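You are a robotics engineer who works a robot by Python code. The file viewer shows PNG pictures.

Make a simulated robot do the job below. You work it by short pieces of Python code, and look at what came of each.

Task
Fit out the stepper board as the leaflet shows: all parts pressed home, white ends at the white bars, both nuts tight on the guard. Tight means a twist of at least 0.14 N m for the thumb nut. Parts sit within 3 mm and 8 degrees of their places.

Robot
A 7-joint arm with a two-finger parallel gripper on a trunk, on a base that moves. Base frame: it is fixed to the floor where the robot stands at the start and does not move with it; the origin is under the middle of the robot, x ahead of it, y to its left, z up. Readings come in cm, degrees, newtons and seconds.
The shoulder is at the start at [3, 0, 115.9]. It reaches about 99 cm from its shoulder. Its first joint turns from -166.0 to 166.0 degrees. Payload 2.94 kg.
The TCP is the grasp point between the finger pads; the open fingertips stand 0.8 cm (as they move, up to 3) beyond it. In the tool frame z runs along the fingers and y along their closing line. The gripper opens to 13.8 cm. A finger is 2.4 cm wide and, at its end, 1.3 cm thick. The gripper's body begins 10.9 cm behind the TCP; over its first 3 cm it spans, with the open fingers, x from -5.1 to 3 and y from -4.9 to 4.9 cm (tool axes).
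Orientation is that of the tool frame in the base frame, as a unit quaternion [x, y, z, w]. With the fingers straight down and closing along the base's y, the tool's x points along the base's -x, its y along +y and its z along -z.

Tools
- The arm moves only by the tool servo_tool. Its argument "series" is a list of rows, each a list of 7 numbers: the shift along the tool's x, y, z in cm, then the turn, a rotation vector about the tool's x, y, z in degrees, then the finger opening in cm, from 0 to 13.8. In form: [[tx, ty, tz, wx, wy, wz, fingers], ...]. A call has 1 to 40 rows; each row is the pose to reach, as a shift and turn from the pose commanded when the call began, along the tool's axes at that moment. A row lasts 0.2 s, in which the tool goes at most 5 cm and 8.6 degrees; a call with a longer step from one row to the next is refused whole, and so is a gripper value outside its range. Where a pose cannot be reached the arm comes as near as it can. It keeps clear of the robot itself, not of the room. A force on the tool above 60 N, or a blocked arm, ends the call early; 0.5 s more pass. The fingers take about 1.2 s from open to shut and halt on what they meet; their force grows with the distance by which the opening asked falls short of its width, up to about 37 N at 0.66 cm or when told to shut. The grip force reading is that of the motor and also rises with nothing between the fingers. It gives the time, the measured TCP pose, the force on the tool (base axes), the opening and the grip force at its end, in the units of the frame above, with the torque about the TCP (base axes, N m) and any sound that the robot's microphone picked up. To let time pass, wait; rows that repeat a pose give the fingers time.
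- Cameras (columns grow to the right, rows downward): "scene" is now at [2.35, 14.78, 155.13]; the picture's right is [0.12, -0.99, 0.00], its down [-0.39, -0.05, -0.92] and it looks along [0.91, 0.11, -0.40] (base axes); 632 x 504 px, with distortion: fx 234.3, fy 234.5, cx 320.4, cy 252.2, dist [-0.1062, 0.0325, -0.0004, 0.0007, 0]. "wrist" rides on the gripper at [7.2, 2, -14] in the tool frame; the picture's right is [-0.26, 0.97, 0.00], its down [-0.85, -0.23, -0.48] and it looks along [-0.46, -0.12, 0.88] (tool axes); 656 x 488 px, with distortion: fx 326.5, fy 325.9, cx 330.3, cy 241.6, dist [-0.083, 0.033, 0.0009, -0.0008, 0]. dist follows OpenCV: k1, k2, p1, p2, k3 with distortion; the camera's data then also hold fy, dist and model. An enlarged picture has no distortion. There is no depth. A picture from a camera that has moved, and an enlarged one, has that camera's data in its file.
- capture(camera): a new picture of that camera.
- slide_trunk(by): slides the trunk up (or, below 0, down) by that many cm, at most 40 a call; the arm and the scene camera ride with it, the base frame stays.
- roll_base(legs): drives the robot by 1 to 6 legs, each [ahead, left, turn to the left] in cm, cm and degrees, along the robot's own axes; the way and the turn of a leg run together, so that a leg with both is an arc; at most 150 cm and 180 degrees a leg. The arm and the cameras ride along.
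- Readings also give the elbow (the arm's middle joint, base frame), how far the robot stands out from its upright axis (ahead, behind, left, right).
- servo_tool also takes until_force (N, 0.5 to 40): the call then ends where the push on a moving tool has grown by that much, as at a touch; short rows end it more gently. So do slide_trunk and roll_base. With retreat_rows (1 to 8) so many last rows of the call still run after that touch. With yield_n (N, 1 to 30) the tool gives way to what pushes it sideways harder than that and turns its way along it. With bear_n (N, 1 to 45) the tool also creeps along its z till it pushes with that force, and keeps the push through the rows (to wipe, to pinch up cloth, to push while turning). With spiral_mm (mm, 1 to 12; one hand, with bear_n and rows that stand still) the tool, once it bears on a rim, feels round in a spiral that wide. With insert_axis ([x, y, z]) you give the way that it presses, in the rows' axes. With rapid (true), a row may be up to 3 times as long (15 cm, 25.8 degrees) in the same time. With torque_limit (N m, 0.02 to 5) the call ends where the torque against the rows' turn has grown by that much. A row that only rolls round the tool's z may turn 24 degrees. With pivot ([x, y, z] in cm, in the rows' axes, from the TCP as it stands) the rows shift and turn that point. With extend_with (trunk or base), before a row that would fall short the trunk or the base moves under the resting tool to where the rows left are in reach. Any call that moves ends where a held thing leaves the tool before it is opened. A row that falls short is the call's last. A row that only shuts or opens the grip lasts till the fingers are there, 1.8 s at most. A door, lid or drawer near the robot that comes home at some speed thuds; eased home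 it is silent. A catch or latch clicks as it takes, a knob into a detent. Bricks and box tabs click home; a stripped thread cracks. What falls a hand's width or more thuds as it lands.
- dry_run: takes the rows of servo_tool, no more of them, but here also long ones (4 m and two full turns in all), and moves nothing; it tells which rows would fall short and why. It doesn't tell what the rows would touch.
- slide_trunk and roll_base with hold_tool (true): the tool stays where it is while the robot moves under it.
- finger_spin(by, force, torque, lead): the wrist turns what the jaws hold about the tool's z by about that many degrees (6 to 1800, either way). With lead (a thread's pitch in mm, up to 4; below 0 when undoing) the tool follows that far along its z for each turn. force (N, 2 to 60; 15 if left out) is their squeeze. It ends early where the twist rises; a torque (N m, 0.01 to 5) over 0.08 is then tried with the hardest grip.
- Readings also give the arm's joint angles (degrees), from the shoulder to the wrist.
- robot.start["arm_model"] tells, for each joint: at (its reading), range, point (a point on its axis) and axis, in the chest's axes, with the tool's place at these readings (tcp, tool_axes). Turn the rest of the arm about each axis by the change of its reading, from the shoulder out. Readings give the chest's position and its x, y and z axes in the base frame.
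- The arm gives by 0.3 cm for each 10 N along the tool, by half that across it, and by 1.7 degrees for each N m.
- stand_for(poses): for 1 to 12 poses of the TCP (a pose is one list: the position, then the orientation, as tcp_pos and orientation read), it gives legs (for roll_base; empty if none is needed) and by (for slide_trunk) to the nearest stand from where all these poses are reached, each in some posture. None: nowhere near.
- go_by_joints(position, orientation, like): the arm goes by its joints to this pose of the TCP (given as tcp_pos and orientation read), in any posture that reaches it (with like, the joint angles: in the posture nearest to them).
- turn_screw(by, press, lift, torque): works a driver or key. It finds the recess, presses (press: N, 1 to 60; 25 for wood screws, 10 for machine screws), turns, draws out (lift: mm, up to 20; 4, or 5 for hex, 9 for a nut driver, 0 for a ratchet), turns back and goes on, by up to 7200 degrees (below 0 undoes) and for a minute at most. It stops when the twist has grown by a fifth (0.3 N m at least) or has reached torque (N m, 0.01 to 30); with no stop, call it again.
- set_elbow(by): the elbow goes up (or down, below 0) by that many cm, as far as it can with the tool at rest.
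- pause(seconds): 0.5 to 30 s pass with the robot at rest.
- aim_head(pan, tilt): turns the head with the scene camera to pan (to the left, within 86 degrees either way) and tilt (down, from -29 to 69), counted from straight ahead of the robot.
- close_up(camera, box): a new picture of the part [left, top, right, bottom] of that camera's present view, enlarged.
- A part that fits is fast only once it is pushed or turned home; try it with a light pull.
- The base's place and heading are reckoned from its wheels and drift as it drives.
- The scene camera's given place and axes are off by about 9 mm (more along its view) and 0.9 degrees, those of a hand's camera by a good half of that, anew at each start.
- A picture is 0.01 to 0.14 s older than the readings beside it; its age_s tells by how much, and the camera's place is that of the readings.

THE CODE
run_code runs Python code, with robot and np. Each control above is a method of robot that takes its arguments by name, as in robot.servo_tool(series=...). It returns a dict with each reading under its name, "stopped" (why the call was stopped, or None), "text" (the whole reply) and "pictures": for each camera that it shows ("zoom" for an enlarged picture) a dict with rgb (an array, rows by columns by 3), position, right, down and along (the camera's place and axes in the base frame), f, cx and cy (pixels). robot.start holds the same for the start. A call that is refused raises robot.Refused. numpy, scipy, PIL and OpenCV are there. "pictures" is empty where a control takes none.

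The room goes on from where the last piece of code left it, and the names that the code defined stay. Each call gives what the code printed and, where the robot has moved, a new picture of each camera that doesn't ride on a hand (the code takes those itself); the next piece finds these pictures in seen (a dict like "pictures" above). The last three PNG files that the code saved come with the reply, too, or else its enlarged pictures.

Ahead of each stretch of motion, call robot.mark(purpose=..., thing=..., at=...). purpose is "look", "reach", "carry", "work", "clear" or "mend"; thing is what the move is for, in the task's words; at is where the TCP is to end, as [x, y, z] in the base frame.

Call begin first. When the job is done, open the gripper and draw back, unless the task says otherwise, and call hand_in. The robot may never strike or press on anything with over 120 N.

Request:
begin()

```text
The code runs in /workdir/runs/start0.
t: 0.0
tcp_pos: [26.3, -23.71, 121.99]
orientation: [0.001, 1.0, -0.001, 0.0]
wrist_force: [-0.1, 0.4, 0.4]
ft_torque: [0.01, 0.01, 0.02]
width: 13.81
finger_force: 0.1
joint angles: [43.4, -8.4, -2.0, 108.6, -0.3, 79.8, -45.3]
elbow: [1.54, 1.09, 152.02]
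trunk travel left (down, up): [-37.9, 7.4]
robot x, y, heading: [0.29, 0.19, 0.0]
stands out: [31.3, 28.3, 28.3, 33.1]
chest position: [0.06, 0.03, 115.96]
chest axes: [[1.0, 0.0, 0.0], [0.0, 1.0, 0.0], [0.0, 0.0, 1.0]]
head pan, tilt: [7.0, 23.4]
at 0 s; pictures: scene
```

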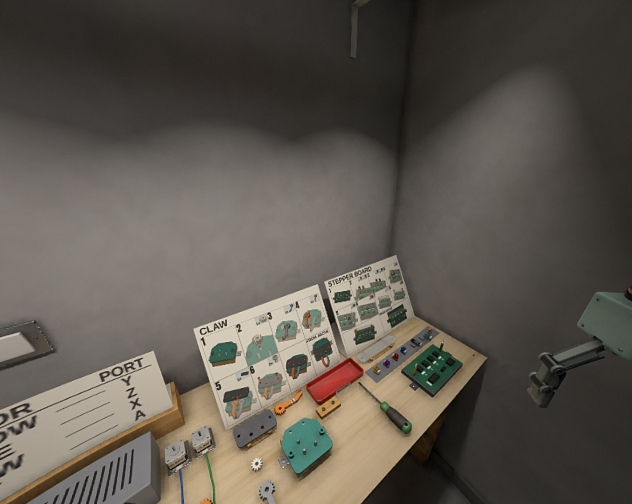

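```python
import json
from PIL import Image
print({k:(v if k not in('pictures',) else None) for k,v in robot.start.items()})
r=robot.close_up(camera="scene",box=[315,245,425,365])
Image.fromarray(r['pictures']['zoom']['rgb']).save('a.png')
print({k:v for k,v in r['pictures']['zoom'].items() if k!='rgb'})
r=robot.close_up(camera="scene",box=[355,315,480,410])
Image.fromarray(r['pictures']['zoom']['rgb']).save('b.png')
r=robot.capture(camera="wrist")
Image.fromarray(r['pictures']['wrist']['rgb']).save('c.png')
print({k:v for k,v in r['pictures']['wrist'].items() if k!='rgb'})
```

```text
{'stopped': None, 'text': 't: 0.0\ntcp_pos: [26.3, -23.71, 121.99]\norientation: [0.001, 1.0, -0.001, 0.0]\nwrist_force: [-0.1, 0.4, 0.4]\nft_torque: [0.01, 0.01, 0.02]\nwidth: 13.81\nfinger_force: 0.1\njoint angles: [43.4, -8.4, -2.0, 108.6, -0.3, 79.8, -45.3]\nelbow: [1.54, 1.09, 152.02]\ntrunk travel left (down, up): [-37.9, 7.4]\nrobot x, y, heading: [0.29, 0.19, 0.0]\nstands out: [31.3, 28.3, 28.3, 33.1]\nchest position: [0.06, 0.03, 115.96]\nchest axes: [[1.0, 0.0, 0.0], [0.0, 1.0, 0.0], [0.0, 0.0, 1.0]]\nhead pan, tilt: [7.0, 23.4]', 't': 0.0, 'tcp_pos': [26.3, -23.71, 121.99], 'orientation': [0.001, 1.0, -0.001, 0.0], 'wrist_force': [-0.1, 0.4, 0.4], 'ft_torque': [0.01, 0.01, 0.02], 'width': 13.81, 'finger_force': 0.1, 'joint angles': [43.4, -8.4, -2.0, 108.6, -0.3, 79.8, -45.3], 'elbow': [1.54, 1.09, 152.02], 'trunk travel left (down, up)': [-37.9, 7.4], 'robot x, y, heading': [0.29, 0.19, 0.0], 'stands out': [31.3, 28.3, 28.3, 33.1], 'chest position': [0.06, 0.03, 115.96], 'chest axes': [[1.0, 0.0, 0.0], [0.0, 1.0, 0.0], [0.0, 0.0, 1.0]], 'head pan, tilt': [7.0, 23.4], 'pictures': None, 'arm_model': {'at': [43.42, -8.36, -1.97, 108.57, -0.29, 79.76, -45.31], 'range': [[-164.0, 164.0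], [-84.0, 118.0], [-147.0, 147.0], [2.0, 147.0], [-164.0, 164.0], [-115.0, 115.0], [-172.0, 172.0]], 'point': [[3.0, 0.0, -14.0], [3.0, 0.0, 0.0], [1.86, 1.08, 10.69], [1.58, 1.19, 36.11], [9.74, -7.09, 37.49], [26.21, -23.74, 33.27], [26.22, -23.75, 26.27]], 'axis': [[0.0, 0.0, -1.0], [0.6873, 0.7264, 0.0], [-0.1056, 0.0999, 0.9894], [0.7115, 0.7026, 0.005], [0.6921, -0.6996, -0.1774], [0.7109, 0.7033, 0.0], [0.0003, -0.0003, -1.0]], 'slides': [False, False, False, False, False, False, False], 'tcp': [26.22, -23.75, 6.07], 'tool_axes': [[-1.0, -0.0001, -0.0003], [-0.0001, 1.0, -0.0003], [0.0003, -0.0003, -1.0]]}}
{'position': array([  2.35,  14.78, 155.13]), 'right': array([ 0.1222, -0.9925,  0.    ]), 'down': array([-0.3945, -0.0486, -0.9176]), 'along': array([ 0.9107,  0.1121, -0.3975]), 'f': 944.6, 'cx': 107.1, 'cy': 29.4, 'age_s': 0.035}
{'position': array([ 18.89, -21.89, 136.02]), 'right': array([2.619e-01, 9.651e-01, 6.000e-04]), 'down': array([ 0.8487, -0.2306,  0.4761]), 'along': array([ 0.4596, -0.124 , -0.8794]), 'f': 326.5, 'cx': 330.3, 'cy': 241.6, 'fy': 325.9, 'dist': array([-0.083 ,  0.033 ,  0.0009, -0.0008,  0.    ]), 'model': 'radial', 'age_s': 0.033}
at 0 s; pictures: a.png, b.png, c.png
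```

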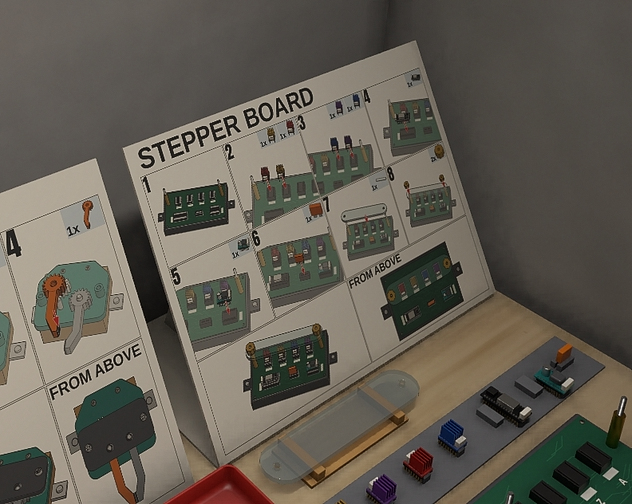

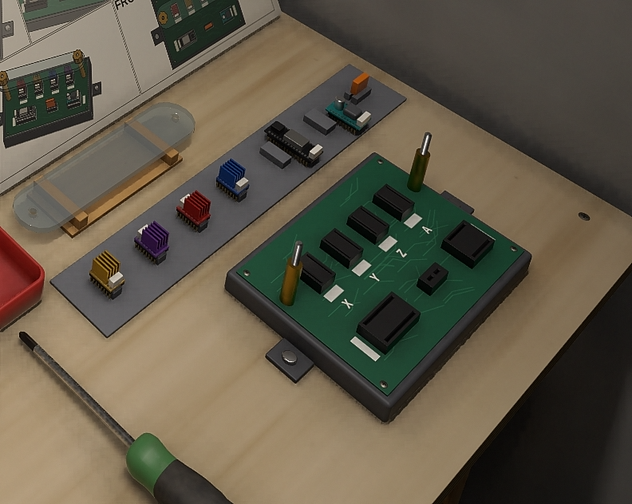

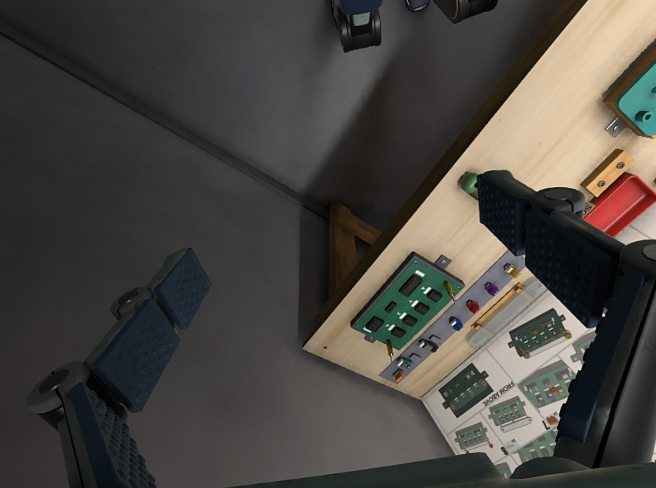

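```python
def cu(cam,box,name,scale=1):
    r=robot.close_up(camera=cam,box=box)
    p=r['pictures']['zoom']
    im=Image.fromarray(p['rgb'])
    if scale!=1: im=im.resize((int(im.width*scale),int(im.height*scale)),Image.LANCZOS)
    im.save(name)
    return p
p1=cu('scene',[322,250,422,330],'a.png',2)
p2=cu('scene',[290,340,400,430],'b.png',2)
p3=cu('wrist',[410,290,630,480],'c.png',2)
```

```text
at 0 s; pictures: a.png, b.png, c.png
```

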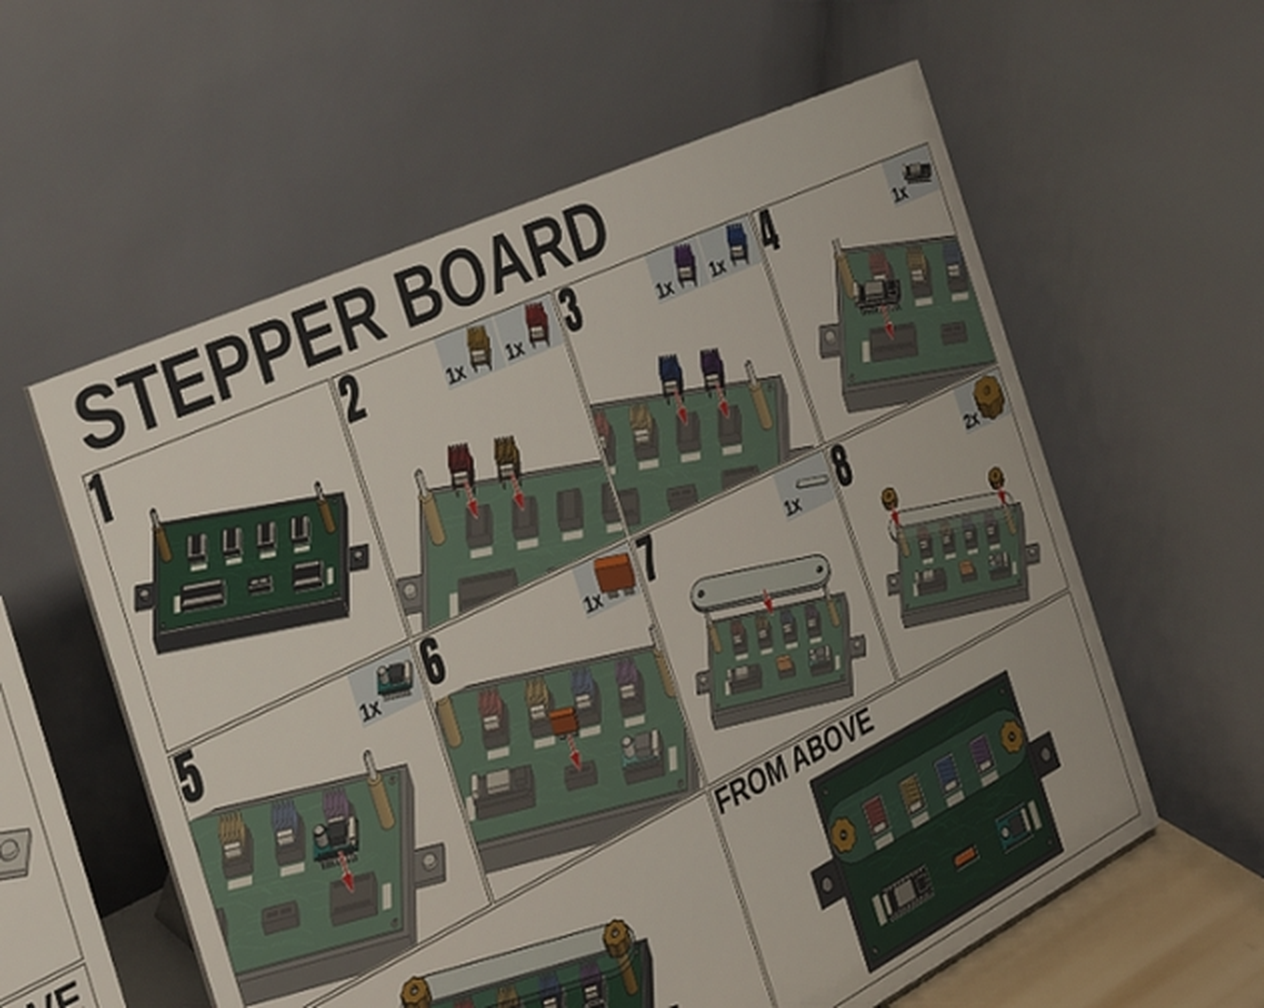

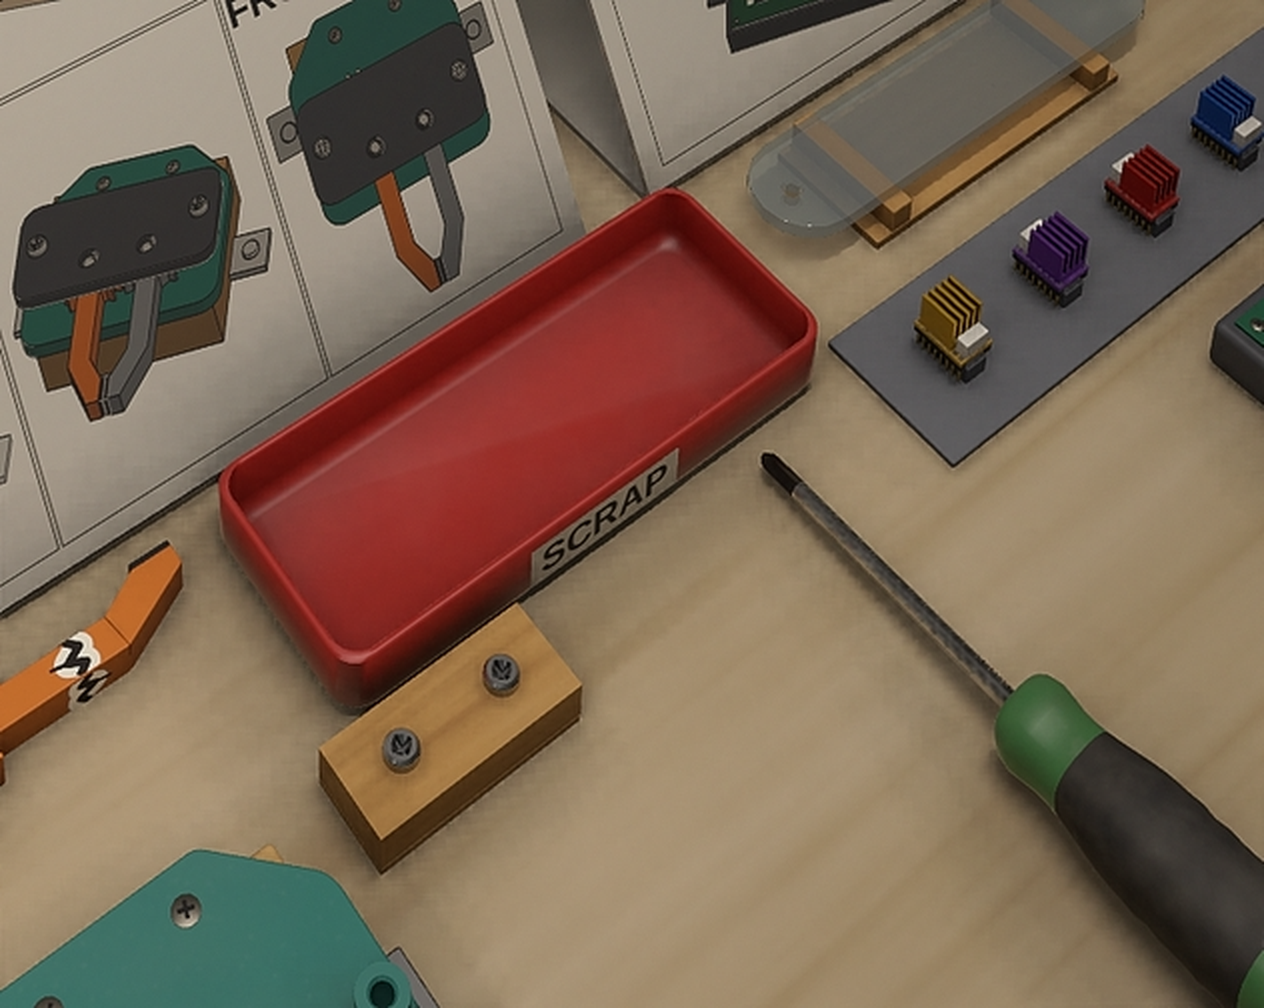

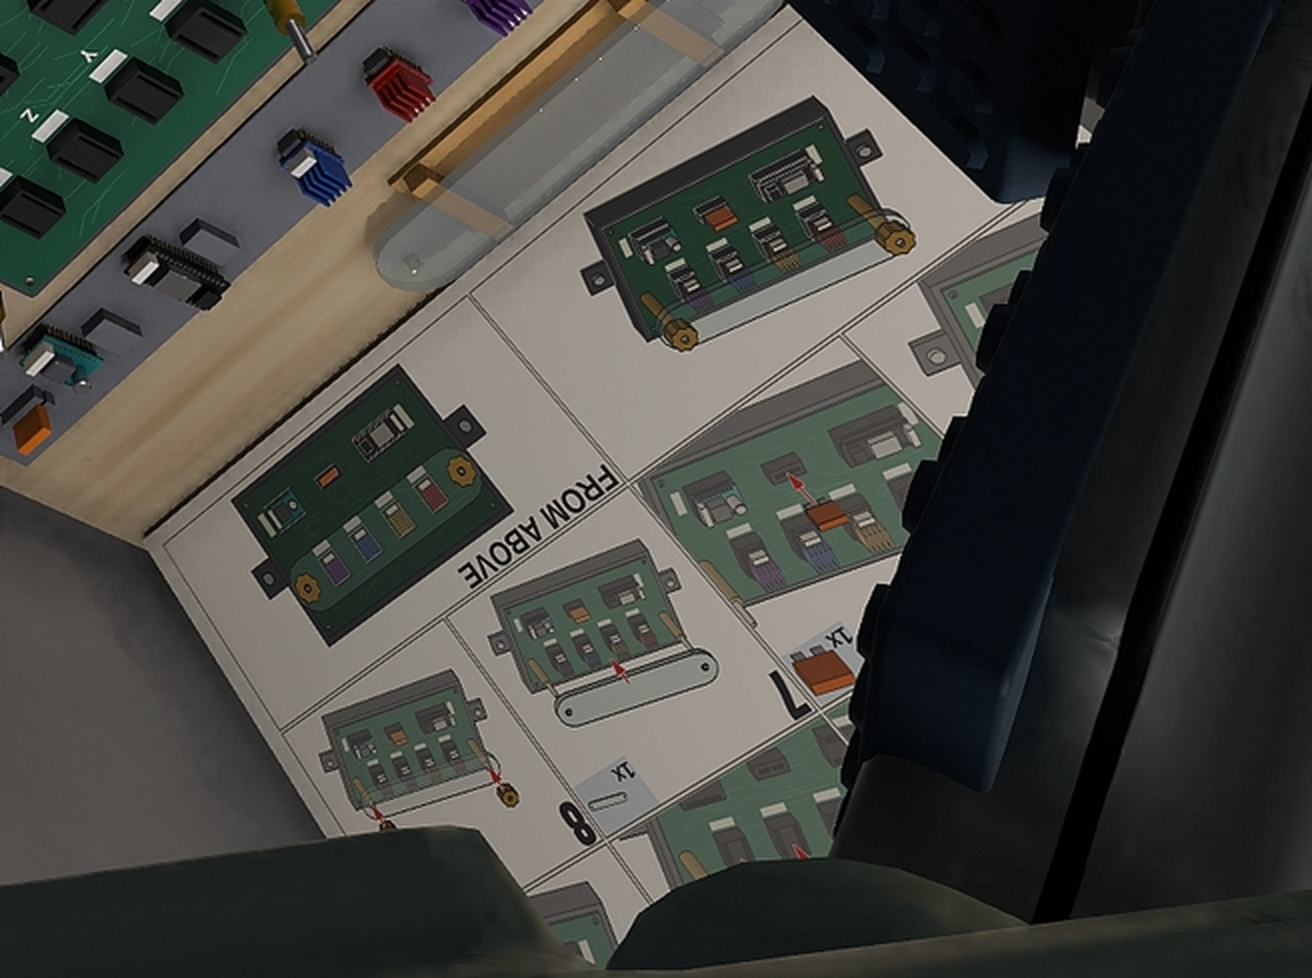

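```python
p1=cu('scene',[130,380,330,504],'a.png',2)
p2=cu('scene',[0,310,220,504],'b.png',2)
p3=cu('wrist',[290,220,550,420],'c.png',2)
```

```text
at 0 s; pictures: a.png, b.png, c.png
```

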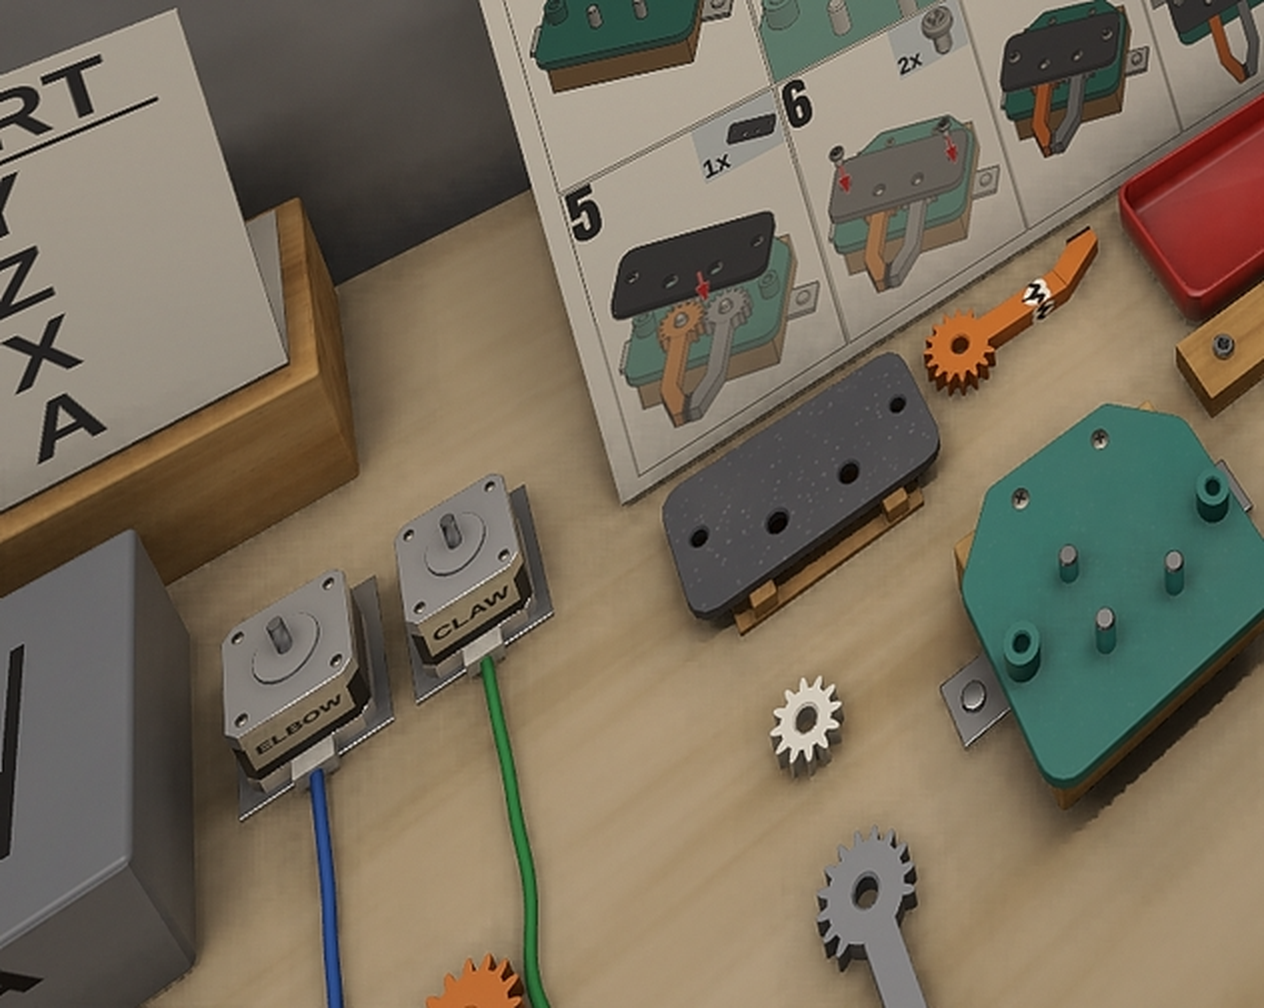

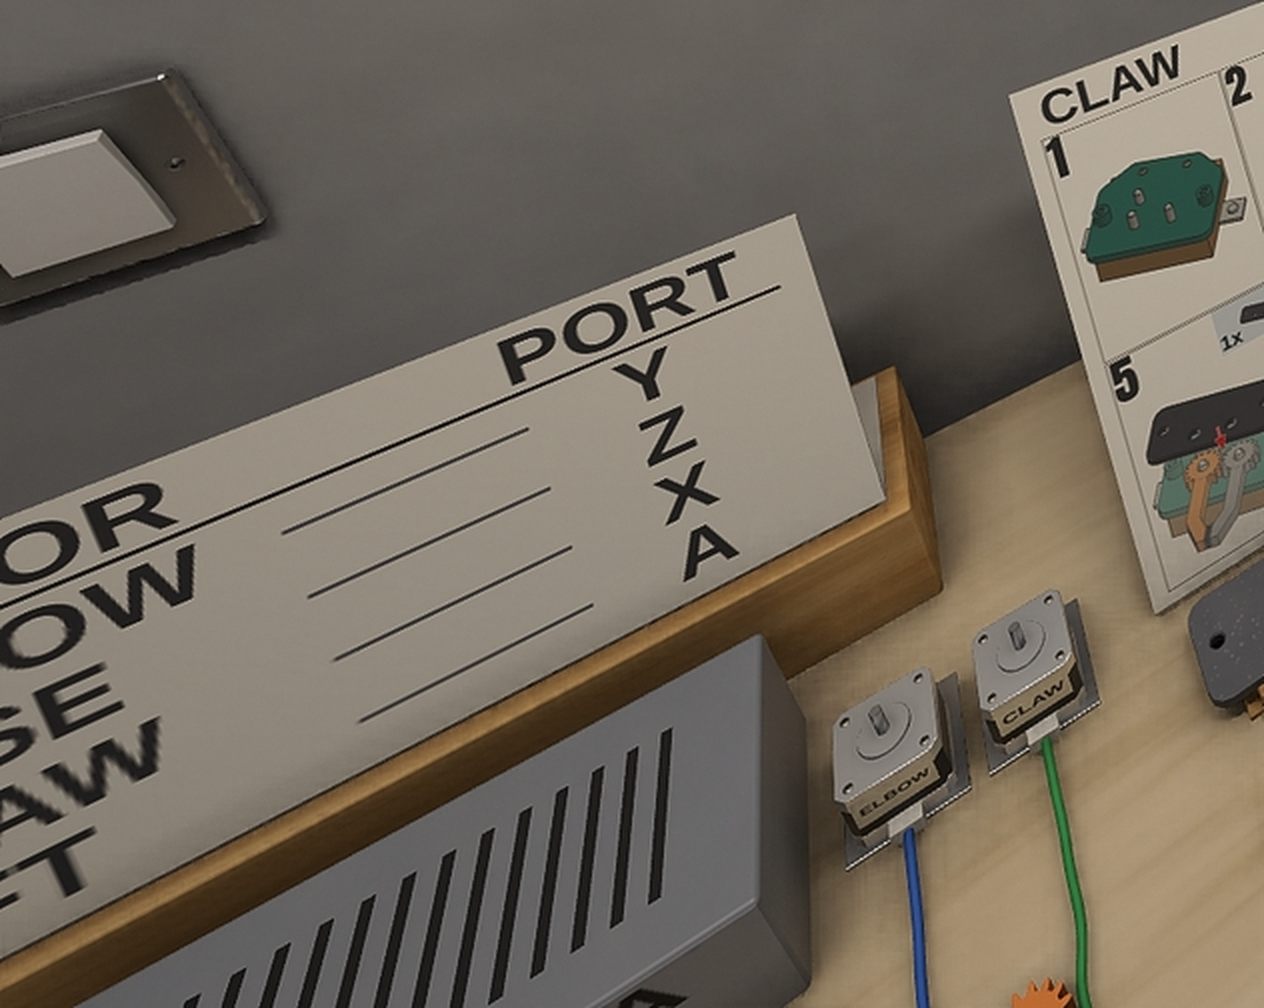

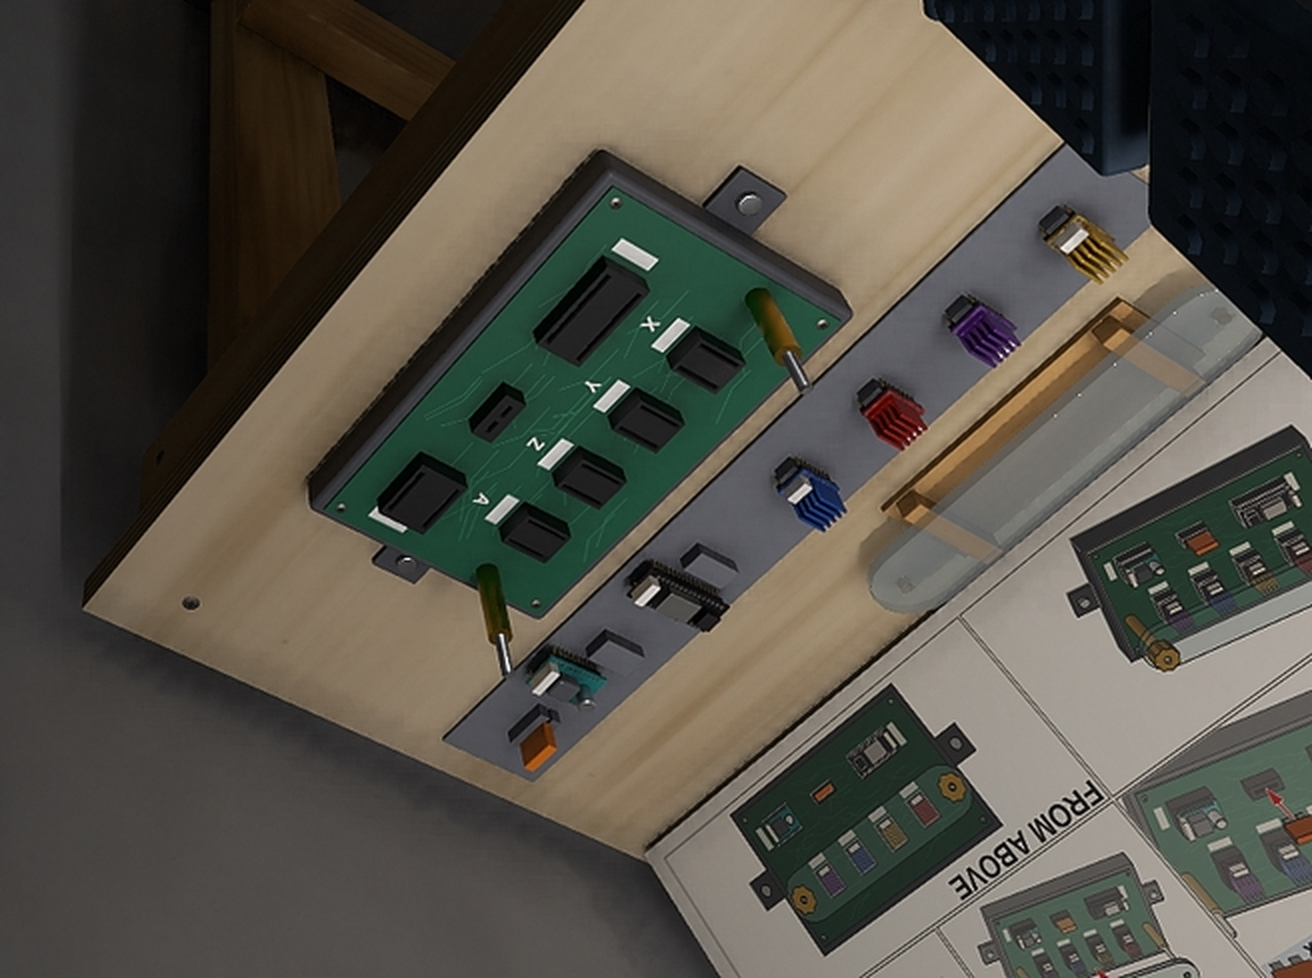

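```python
import cv2
from scipy.spatial.transform import Rotation as Rot
def ray(p,u,v):
    if 'dist' in p:
        K=np.array([[p['f'],0,p['cx']],[0,p.get('fy',p['f']),p['cy']],[0,0,1]])
        x,y=cv2.undistortPoints(np.array([[[u,v]]],float),K,np.array(p['dist']))[0,0]
    else:
        x,y=(u-p['cx'])/p['f'],(v-p['cy'])/p['f']
    d=np.array(p['right'])*x+np.array(p['down'])*y+np.array(p['along'])
    return np.array(p['position'],float),d/np.linalg.norm(d)
def onz(p,u,v,z):
    o,d=ray(p,u,v); return o+d*(z-o[2])/d[2]
def tri(rays):
    A=np.zeros((3,3));b=np.zeros(3)
    for o,d in rays:
        M=np.eye(3)-np.outer(d,d);A+=M;b+=M@o
    x=np.linalg.solve(A,b)
    return x,[float(np.linalg.norm(np.cross(x-o,d))) for o,d in rays]
W0=p3
S0=cu('scene',[355,315,480,410],'s0.png',2)
def s2(u): return (u+0.5)/2-0.5
for n,a,b in [('hole',(584,216),(191,603)),('tab',(289,357),(749,203)),('postL',(298,242),(806,388)),('postR',(428,133),(506,674)),('hFL',(384,384),(616,203)),('hFR',(514,248),(342,508)),('hBL',(247,273),(823,324)),('hBR',(380,161),(536,603))]:
    print(n,tri([ray(S0,*a),ray(W0,s2(b[0]),s2(b[1]))]))
robot.mark(purpose="look",thing="thumb nuts",at=robot.start['tcp_pos'])
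r=robot.aim_head(pan=35,tilt=55)
print(r['text'])
```

```text
hole (array([ 73.73426385, -37.89692454,  82.19743654]), [0.23371909875890845, 0.23371909875891414])
tab (array([55.77780077, -9.78736982, 84.98048843]), [0.3598426656683402, 0.35984266566834844])
postL (array([ 59.51874855, -10.19214712,  91.74941588]), [0.27932473389056883, 0.27932473389058726])
postR (array([ 72.50623114, -23.55239643,  90.71747429]), [0.14004561056599826, 0.14004561056601078])
hFL (array([ 53.52815399, -15.04935929,  86.30283896]), [0.39585071122229715, 0.3958507112223082])
hFR (array([ 66.95323045, -28.96290954,  85.14814658]), [0.28455492939446414, 0.28455492939450355])
hBL (array([61.10668731, -7.88565673, 86.50909257]), [0.23851209237436666, 0.23851209237435347])
hBR (array([ 74.54946479, -21.59885634,  85.40176935]), [0.15611739028000218, 0.15611739027999838])
t: 1.7
tcp_pos: [26.3, -23.71, 121.99]
orientation: [0.001, 1.0, -0.001, 0.0]
wrist_force: [0.2, 0.6, 0.0]
ft_torque: [0.03, -0.03, 0.04]
width: 13.81
finger_force: 0.1
joint angles: [43.4, -8.4, -2.0, 108.6, -0.3, 79.8, -45.3]
elbow: [1.54, 1.09, 152.02]
trunk travel left (down, up): [-37.9, 7.4]
robot x, y, heading: [0.29, 0.19, 0.0]
stands out: [31.3, 28.3, 29.0, 33.1]
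chest position: [0.06, 0.03, 115.96]
chest axes: [[1.0, 0.0, 0.0], [0.0, 1.0, 0.0], [0.0, 0.0, 1.0]]
head pan, tilt: [34.9, 55.1]
at 2 s; pictures: scene, s0.png
```

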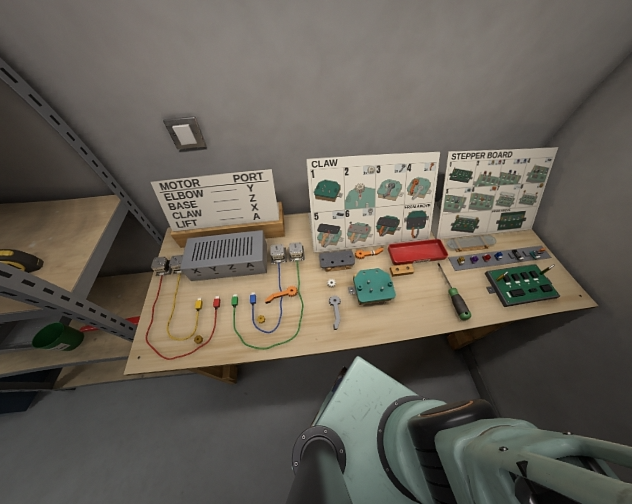

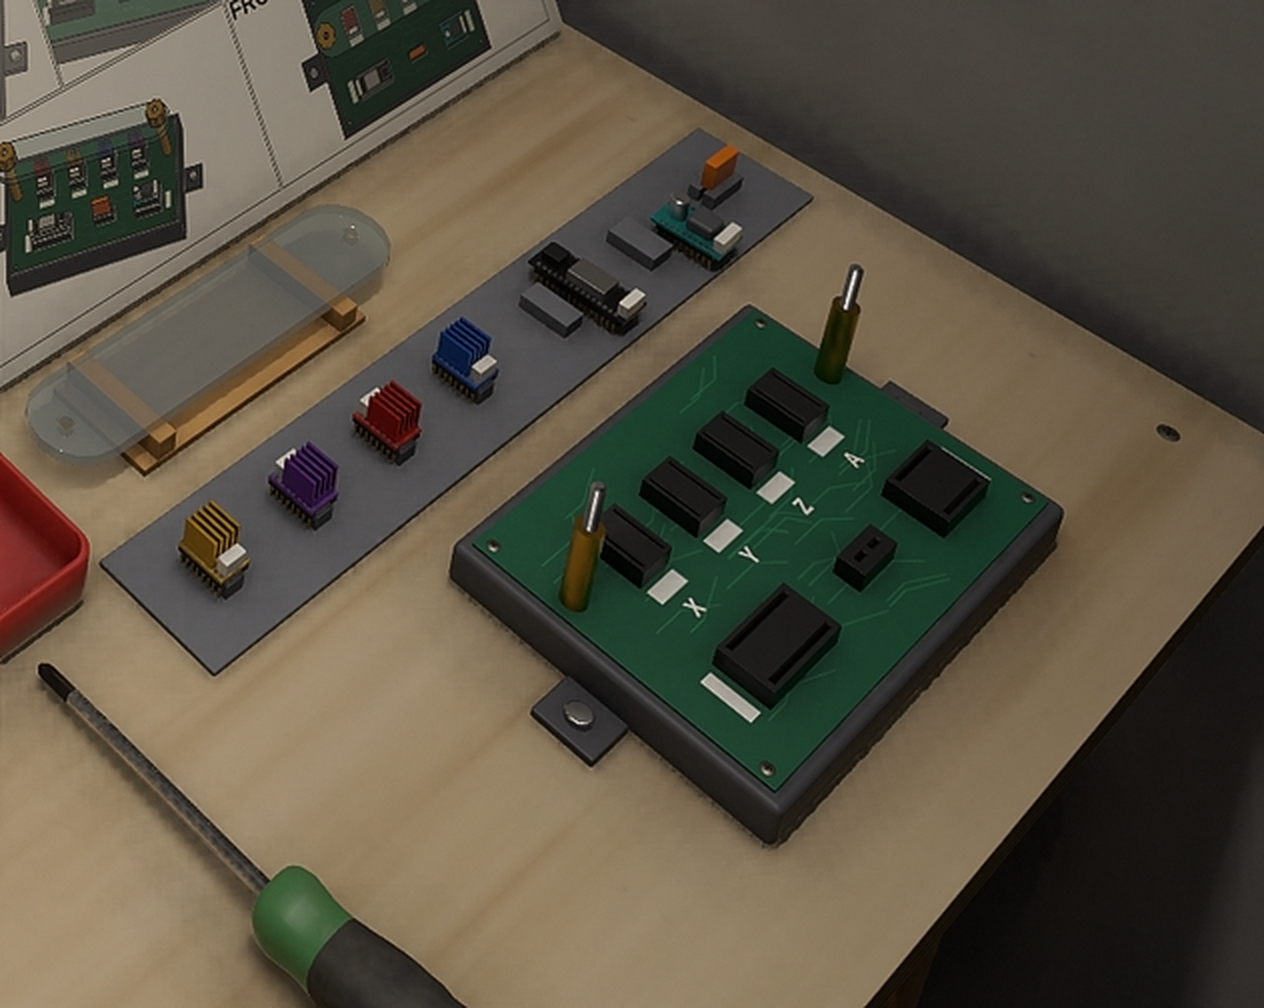

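```python
S1=seen['scene']
print({k:v for k,v in S1.items() if k!='rgb'})
N1=cu('scene',[175,280,295,370],'a.png',2)
L1=cu('scene',[440,140,565,245],'b.png',2)
B1=cu('scene',[440,220,575,320],'c.png',2)
for n,uv in dict(FL=(125,374),FR=(598,306),n1=(198,339),n2=(261,319),BR=(532,228),hole=(579,294)).items():
    print(n,[onz(S1,*uv,z).round(1) for z in (82,84)])
```

```text
{'position': array([ -1.5 ,  18.05, 149.92]), 'right': array([ 0.5729, -0.8197,  0.    ]), 'down': array([-0.6721, -0.4697, -0.5724]), 'along': array([ 0.4692,  0.3279, -0.82  ]), 'f': 234.3, 'cx': 320.4, 'cy': 252.2, 'fy': 234.5, 'dist': array([-0.1062,  0.0325, -0.0004,  0.0007,  0.    ]), 'model': 'radial', 'age_s': 0.028}
FL [array([-27.1,  66. ,  82. ]), array([-26.3,  64.5,  84. ])]
FR [array([ 71.9, -41.9,  82. ]), array([ 69.7, -40.1,  84. ])]
n1 [array([-8.2, 56.8, 82. ]), array([-8. , 55.6, 84. ])]
n2 [array([ 7.3, 45.8, 82. ]), array([ 7., 45., 84.])]
BR [array([ 97.2, -19.3,  82. ]), array([ 94.3, -18.2,  84. ])]
hole [array([ 73.4, -36.7,  82. ]), array([ 71.2, -35.1,  84. ])]
at 2 s; pictures: a.png, b.png, c.png
```

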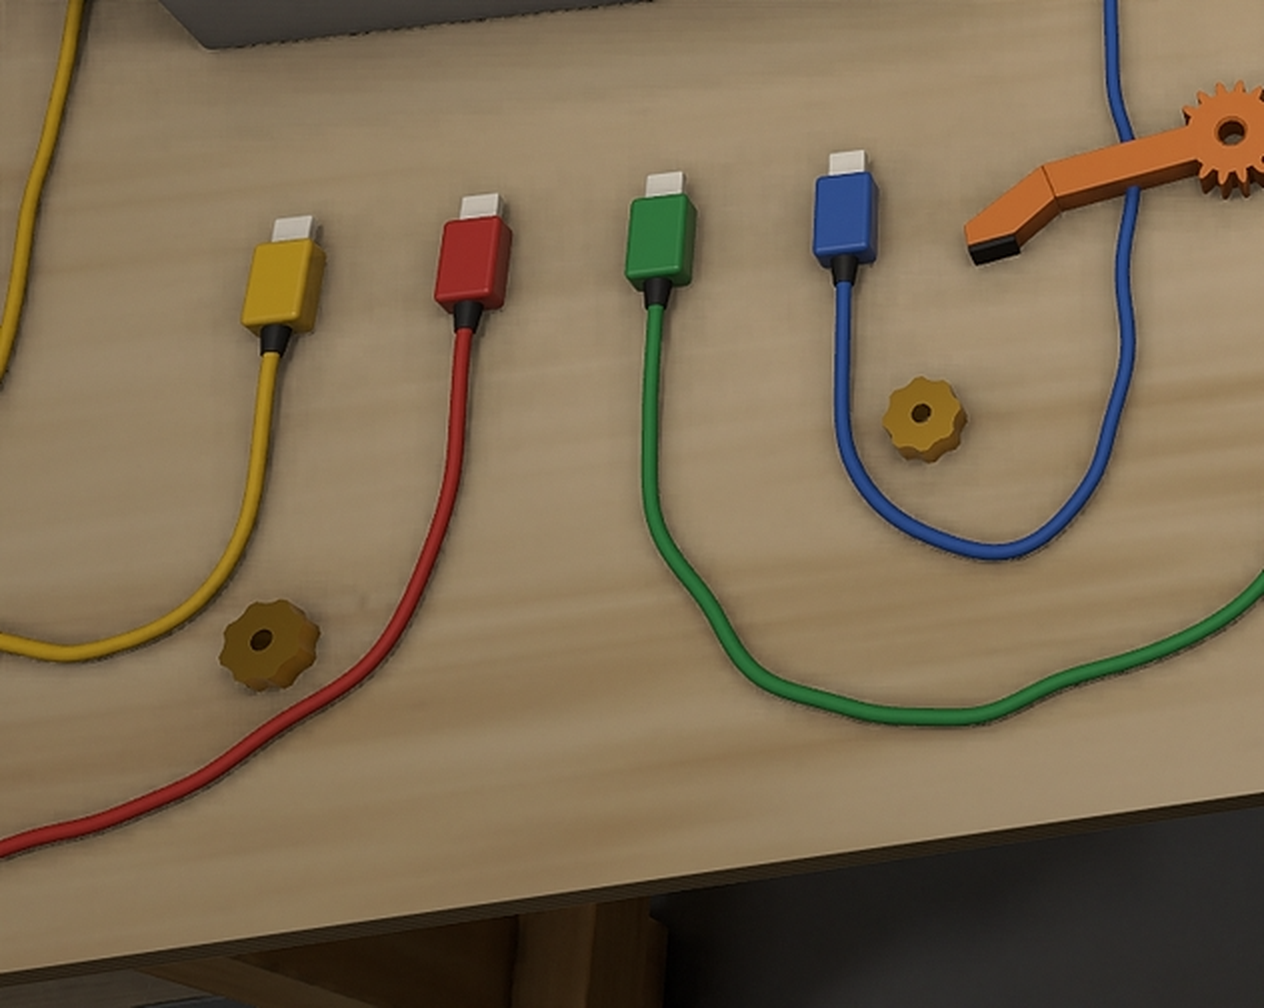

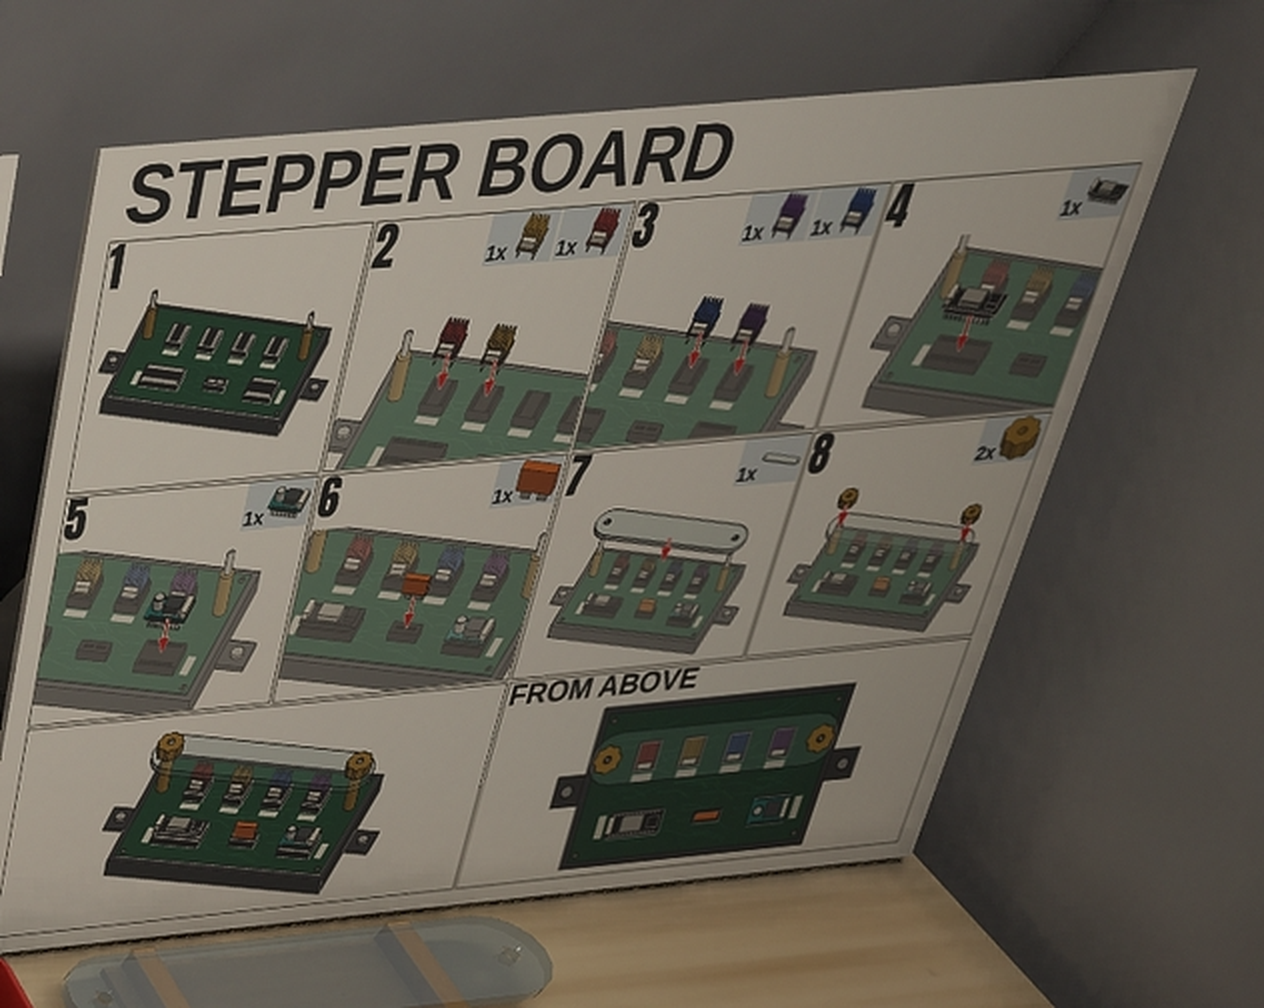

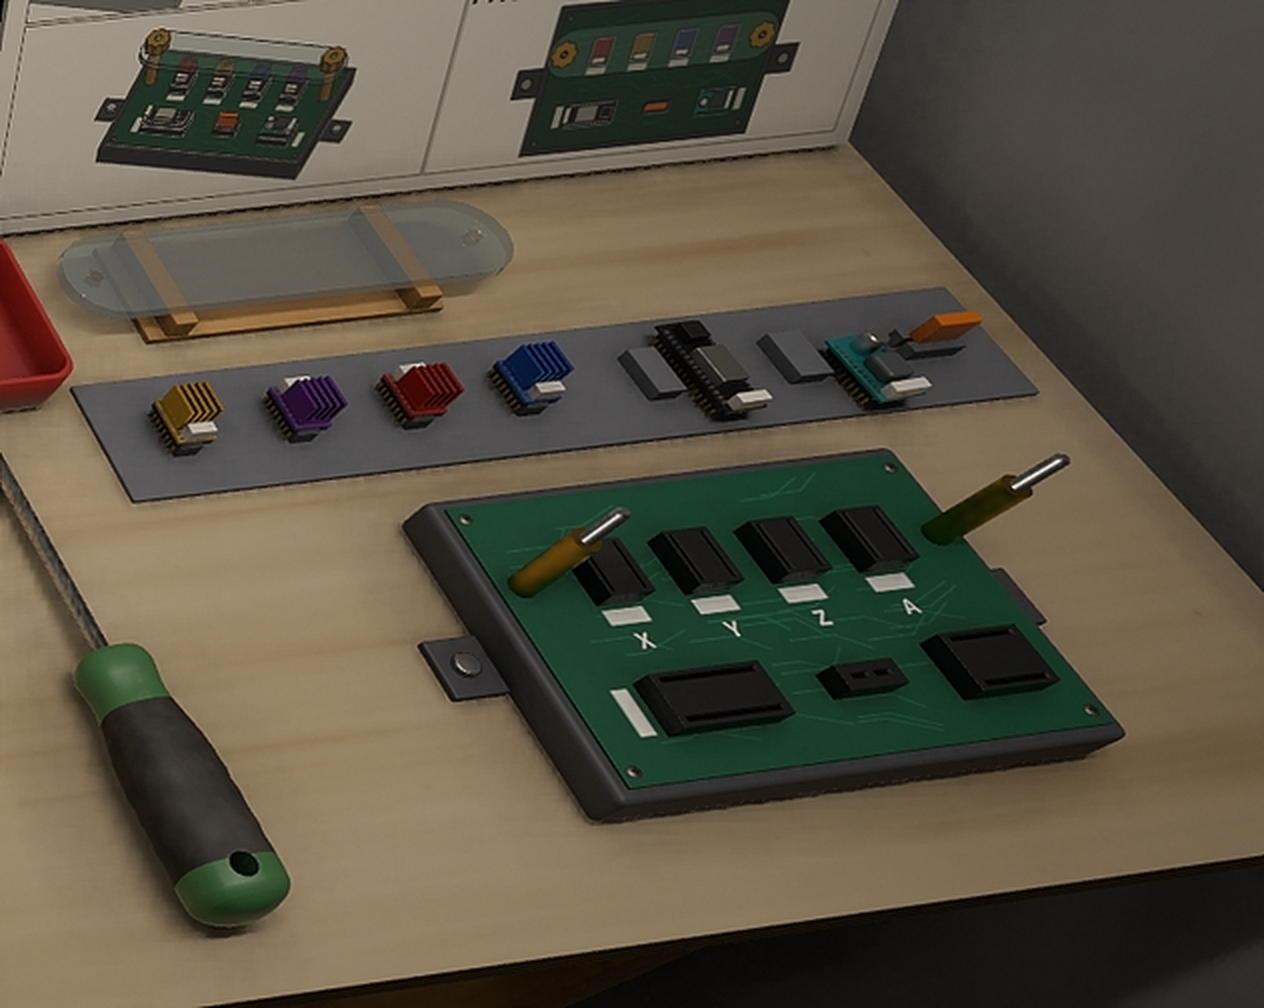

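```python
Wa=cu('wrist',[430,255,540,337],'a.png',2)
Wb=cu('wrist',[355,312,465,394],'b.png',2)
Sb=cu('scene',[180,300,560,504],'c.png',2)
Wf=robot.capture(camera='wrist')['pictures']['wrist']
print('leg foot',onz(Wf,338,205,0))
for z in (0,20,30,40): print(z,onz(S1,358,356,z).round(1),onz(S1,318,450,z).round(1),onz(S1,379,425,z).round(1))
def Rdown(yaw):
    # tool z down; tool x at heading yaw (deg)
    c,s=np.cos(np.radians(yaw)),np.sin(np.radians(yaw))
    x=np.array([c,s,0]);z=np.array([0,0,-1.]);return np.stack([x,np.cross(z,x),z],1)
def q(yaw): return list(Rot.from_matrix(Rdown(yaw)).as_quat())
for n,a,b in [('fuse',(720,158),(540,757)),('yel',(213,513),(1103,262)),('gL',(66,422),(1224,317)),('gR',(351,232),(907,586))]:
    print(n,tri([ray(S0,s2(a[0]),s2(a[1])),ray(W0,s2(b[0]),s2(b[1]))]))
poses=[[81,-22,88]+q(222),[72.5,-23.5,94]+q(222),[-8,56,87]+q(222),[7,45,87]+q(222),[58,0,88]+q(222)]
print(robot.stand_for(poses=poses))
```

```text
leg foot [ 72.88484683 -32.86347427   0.        ]
0 [34.4 15.3  0. ] [-17.7   8.3   0. ] [  9.8 -12.3   0. ]
20 [29.6 15.7 20. ] [-15.5   9.6  20. ] [ 8.3 -8.2 20. ]
30 [27.2 15.9 30. ] [-14.5  10.3  30. ] [ 7.5 -6.2 30. ]
40 [24.8 16.1 40. ] [-13.4  10.9  40. ] [ 6.8 -4.2 40. ]
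fuse (array([ 84.80096711, -23.12292786,  85.33914762]), [0.023457473836895972, 0.02345747383688895])
yel (array([60.04199722,  2.38512499, 87.77508803]), [0.3646861666945123, 0.36468616669451176])
gL (array([64.5224003 ,  7.41498147, 86.90450264]), [0.17137809571421728, 0.1713780957142265])
gR (array([76.93767909, -5.31810441, 86.18321502]), [0.09501732027399794, 0.09501732027403395])
{'stopped': None, 'text': 'legs: [[15.0, -7.5, 0.0], [0.0, 0.0, 30.0]]\nby: 0.0', 'legs': [[15.0, -7.5, 0.0], [0.0, 0.0, 30.0]], 'by': 0.0, 'pictures': {}}
at 2 s; pictures: scene, a.png, b.png, c.png
```

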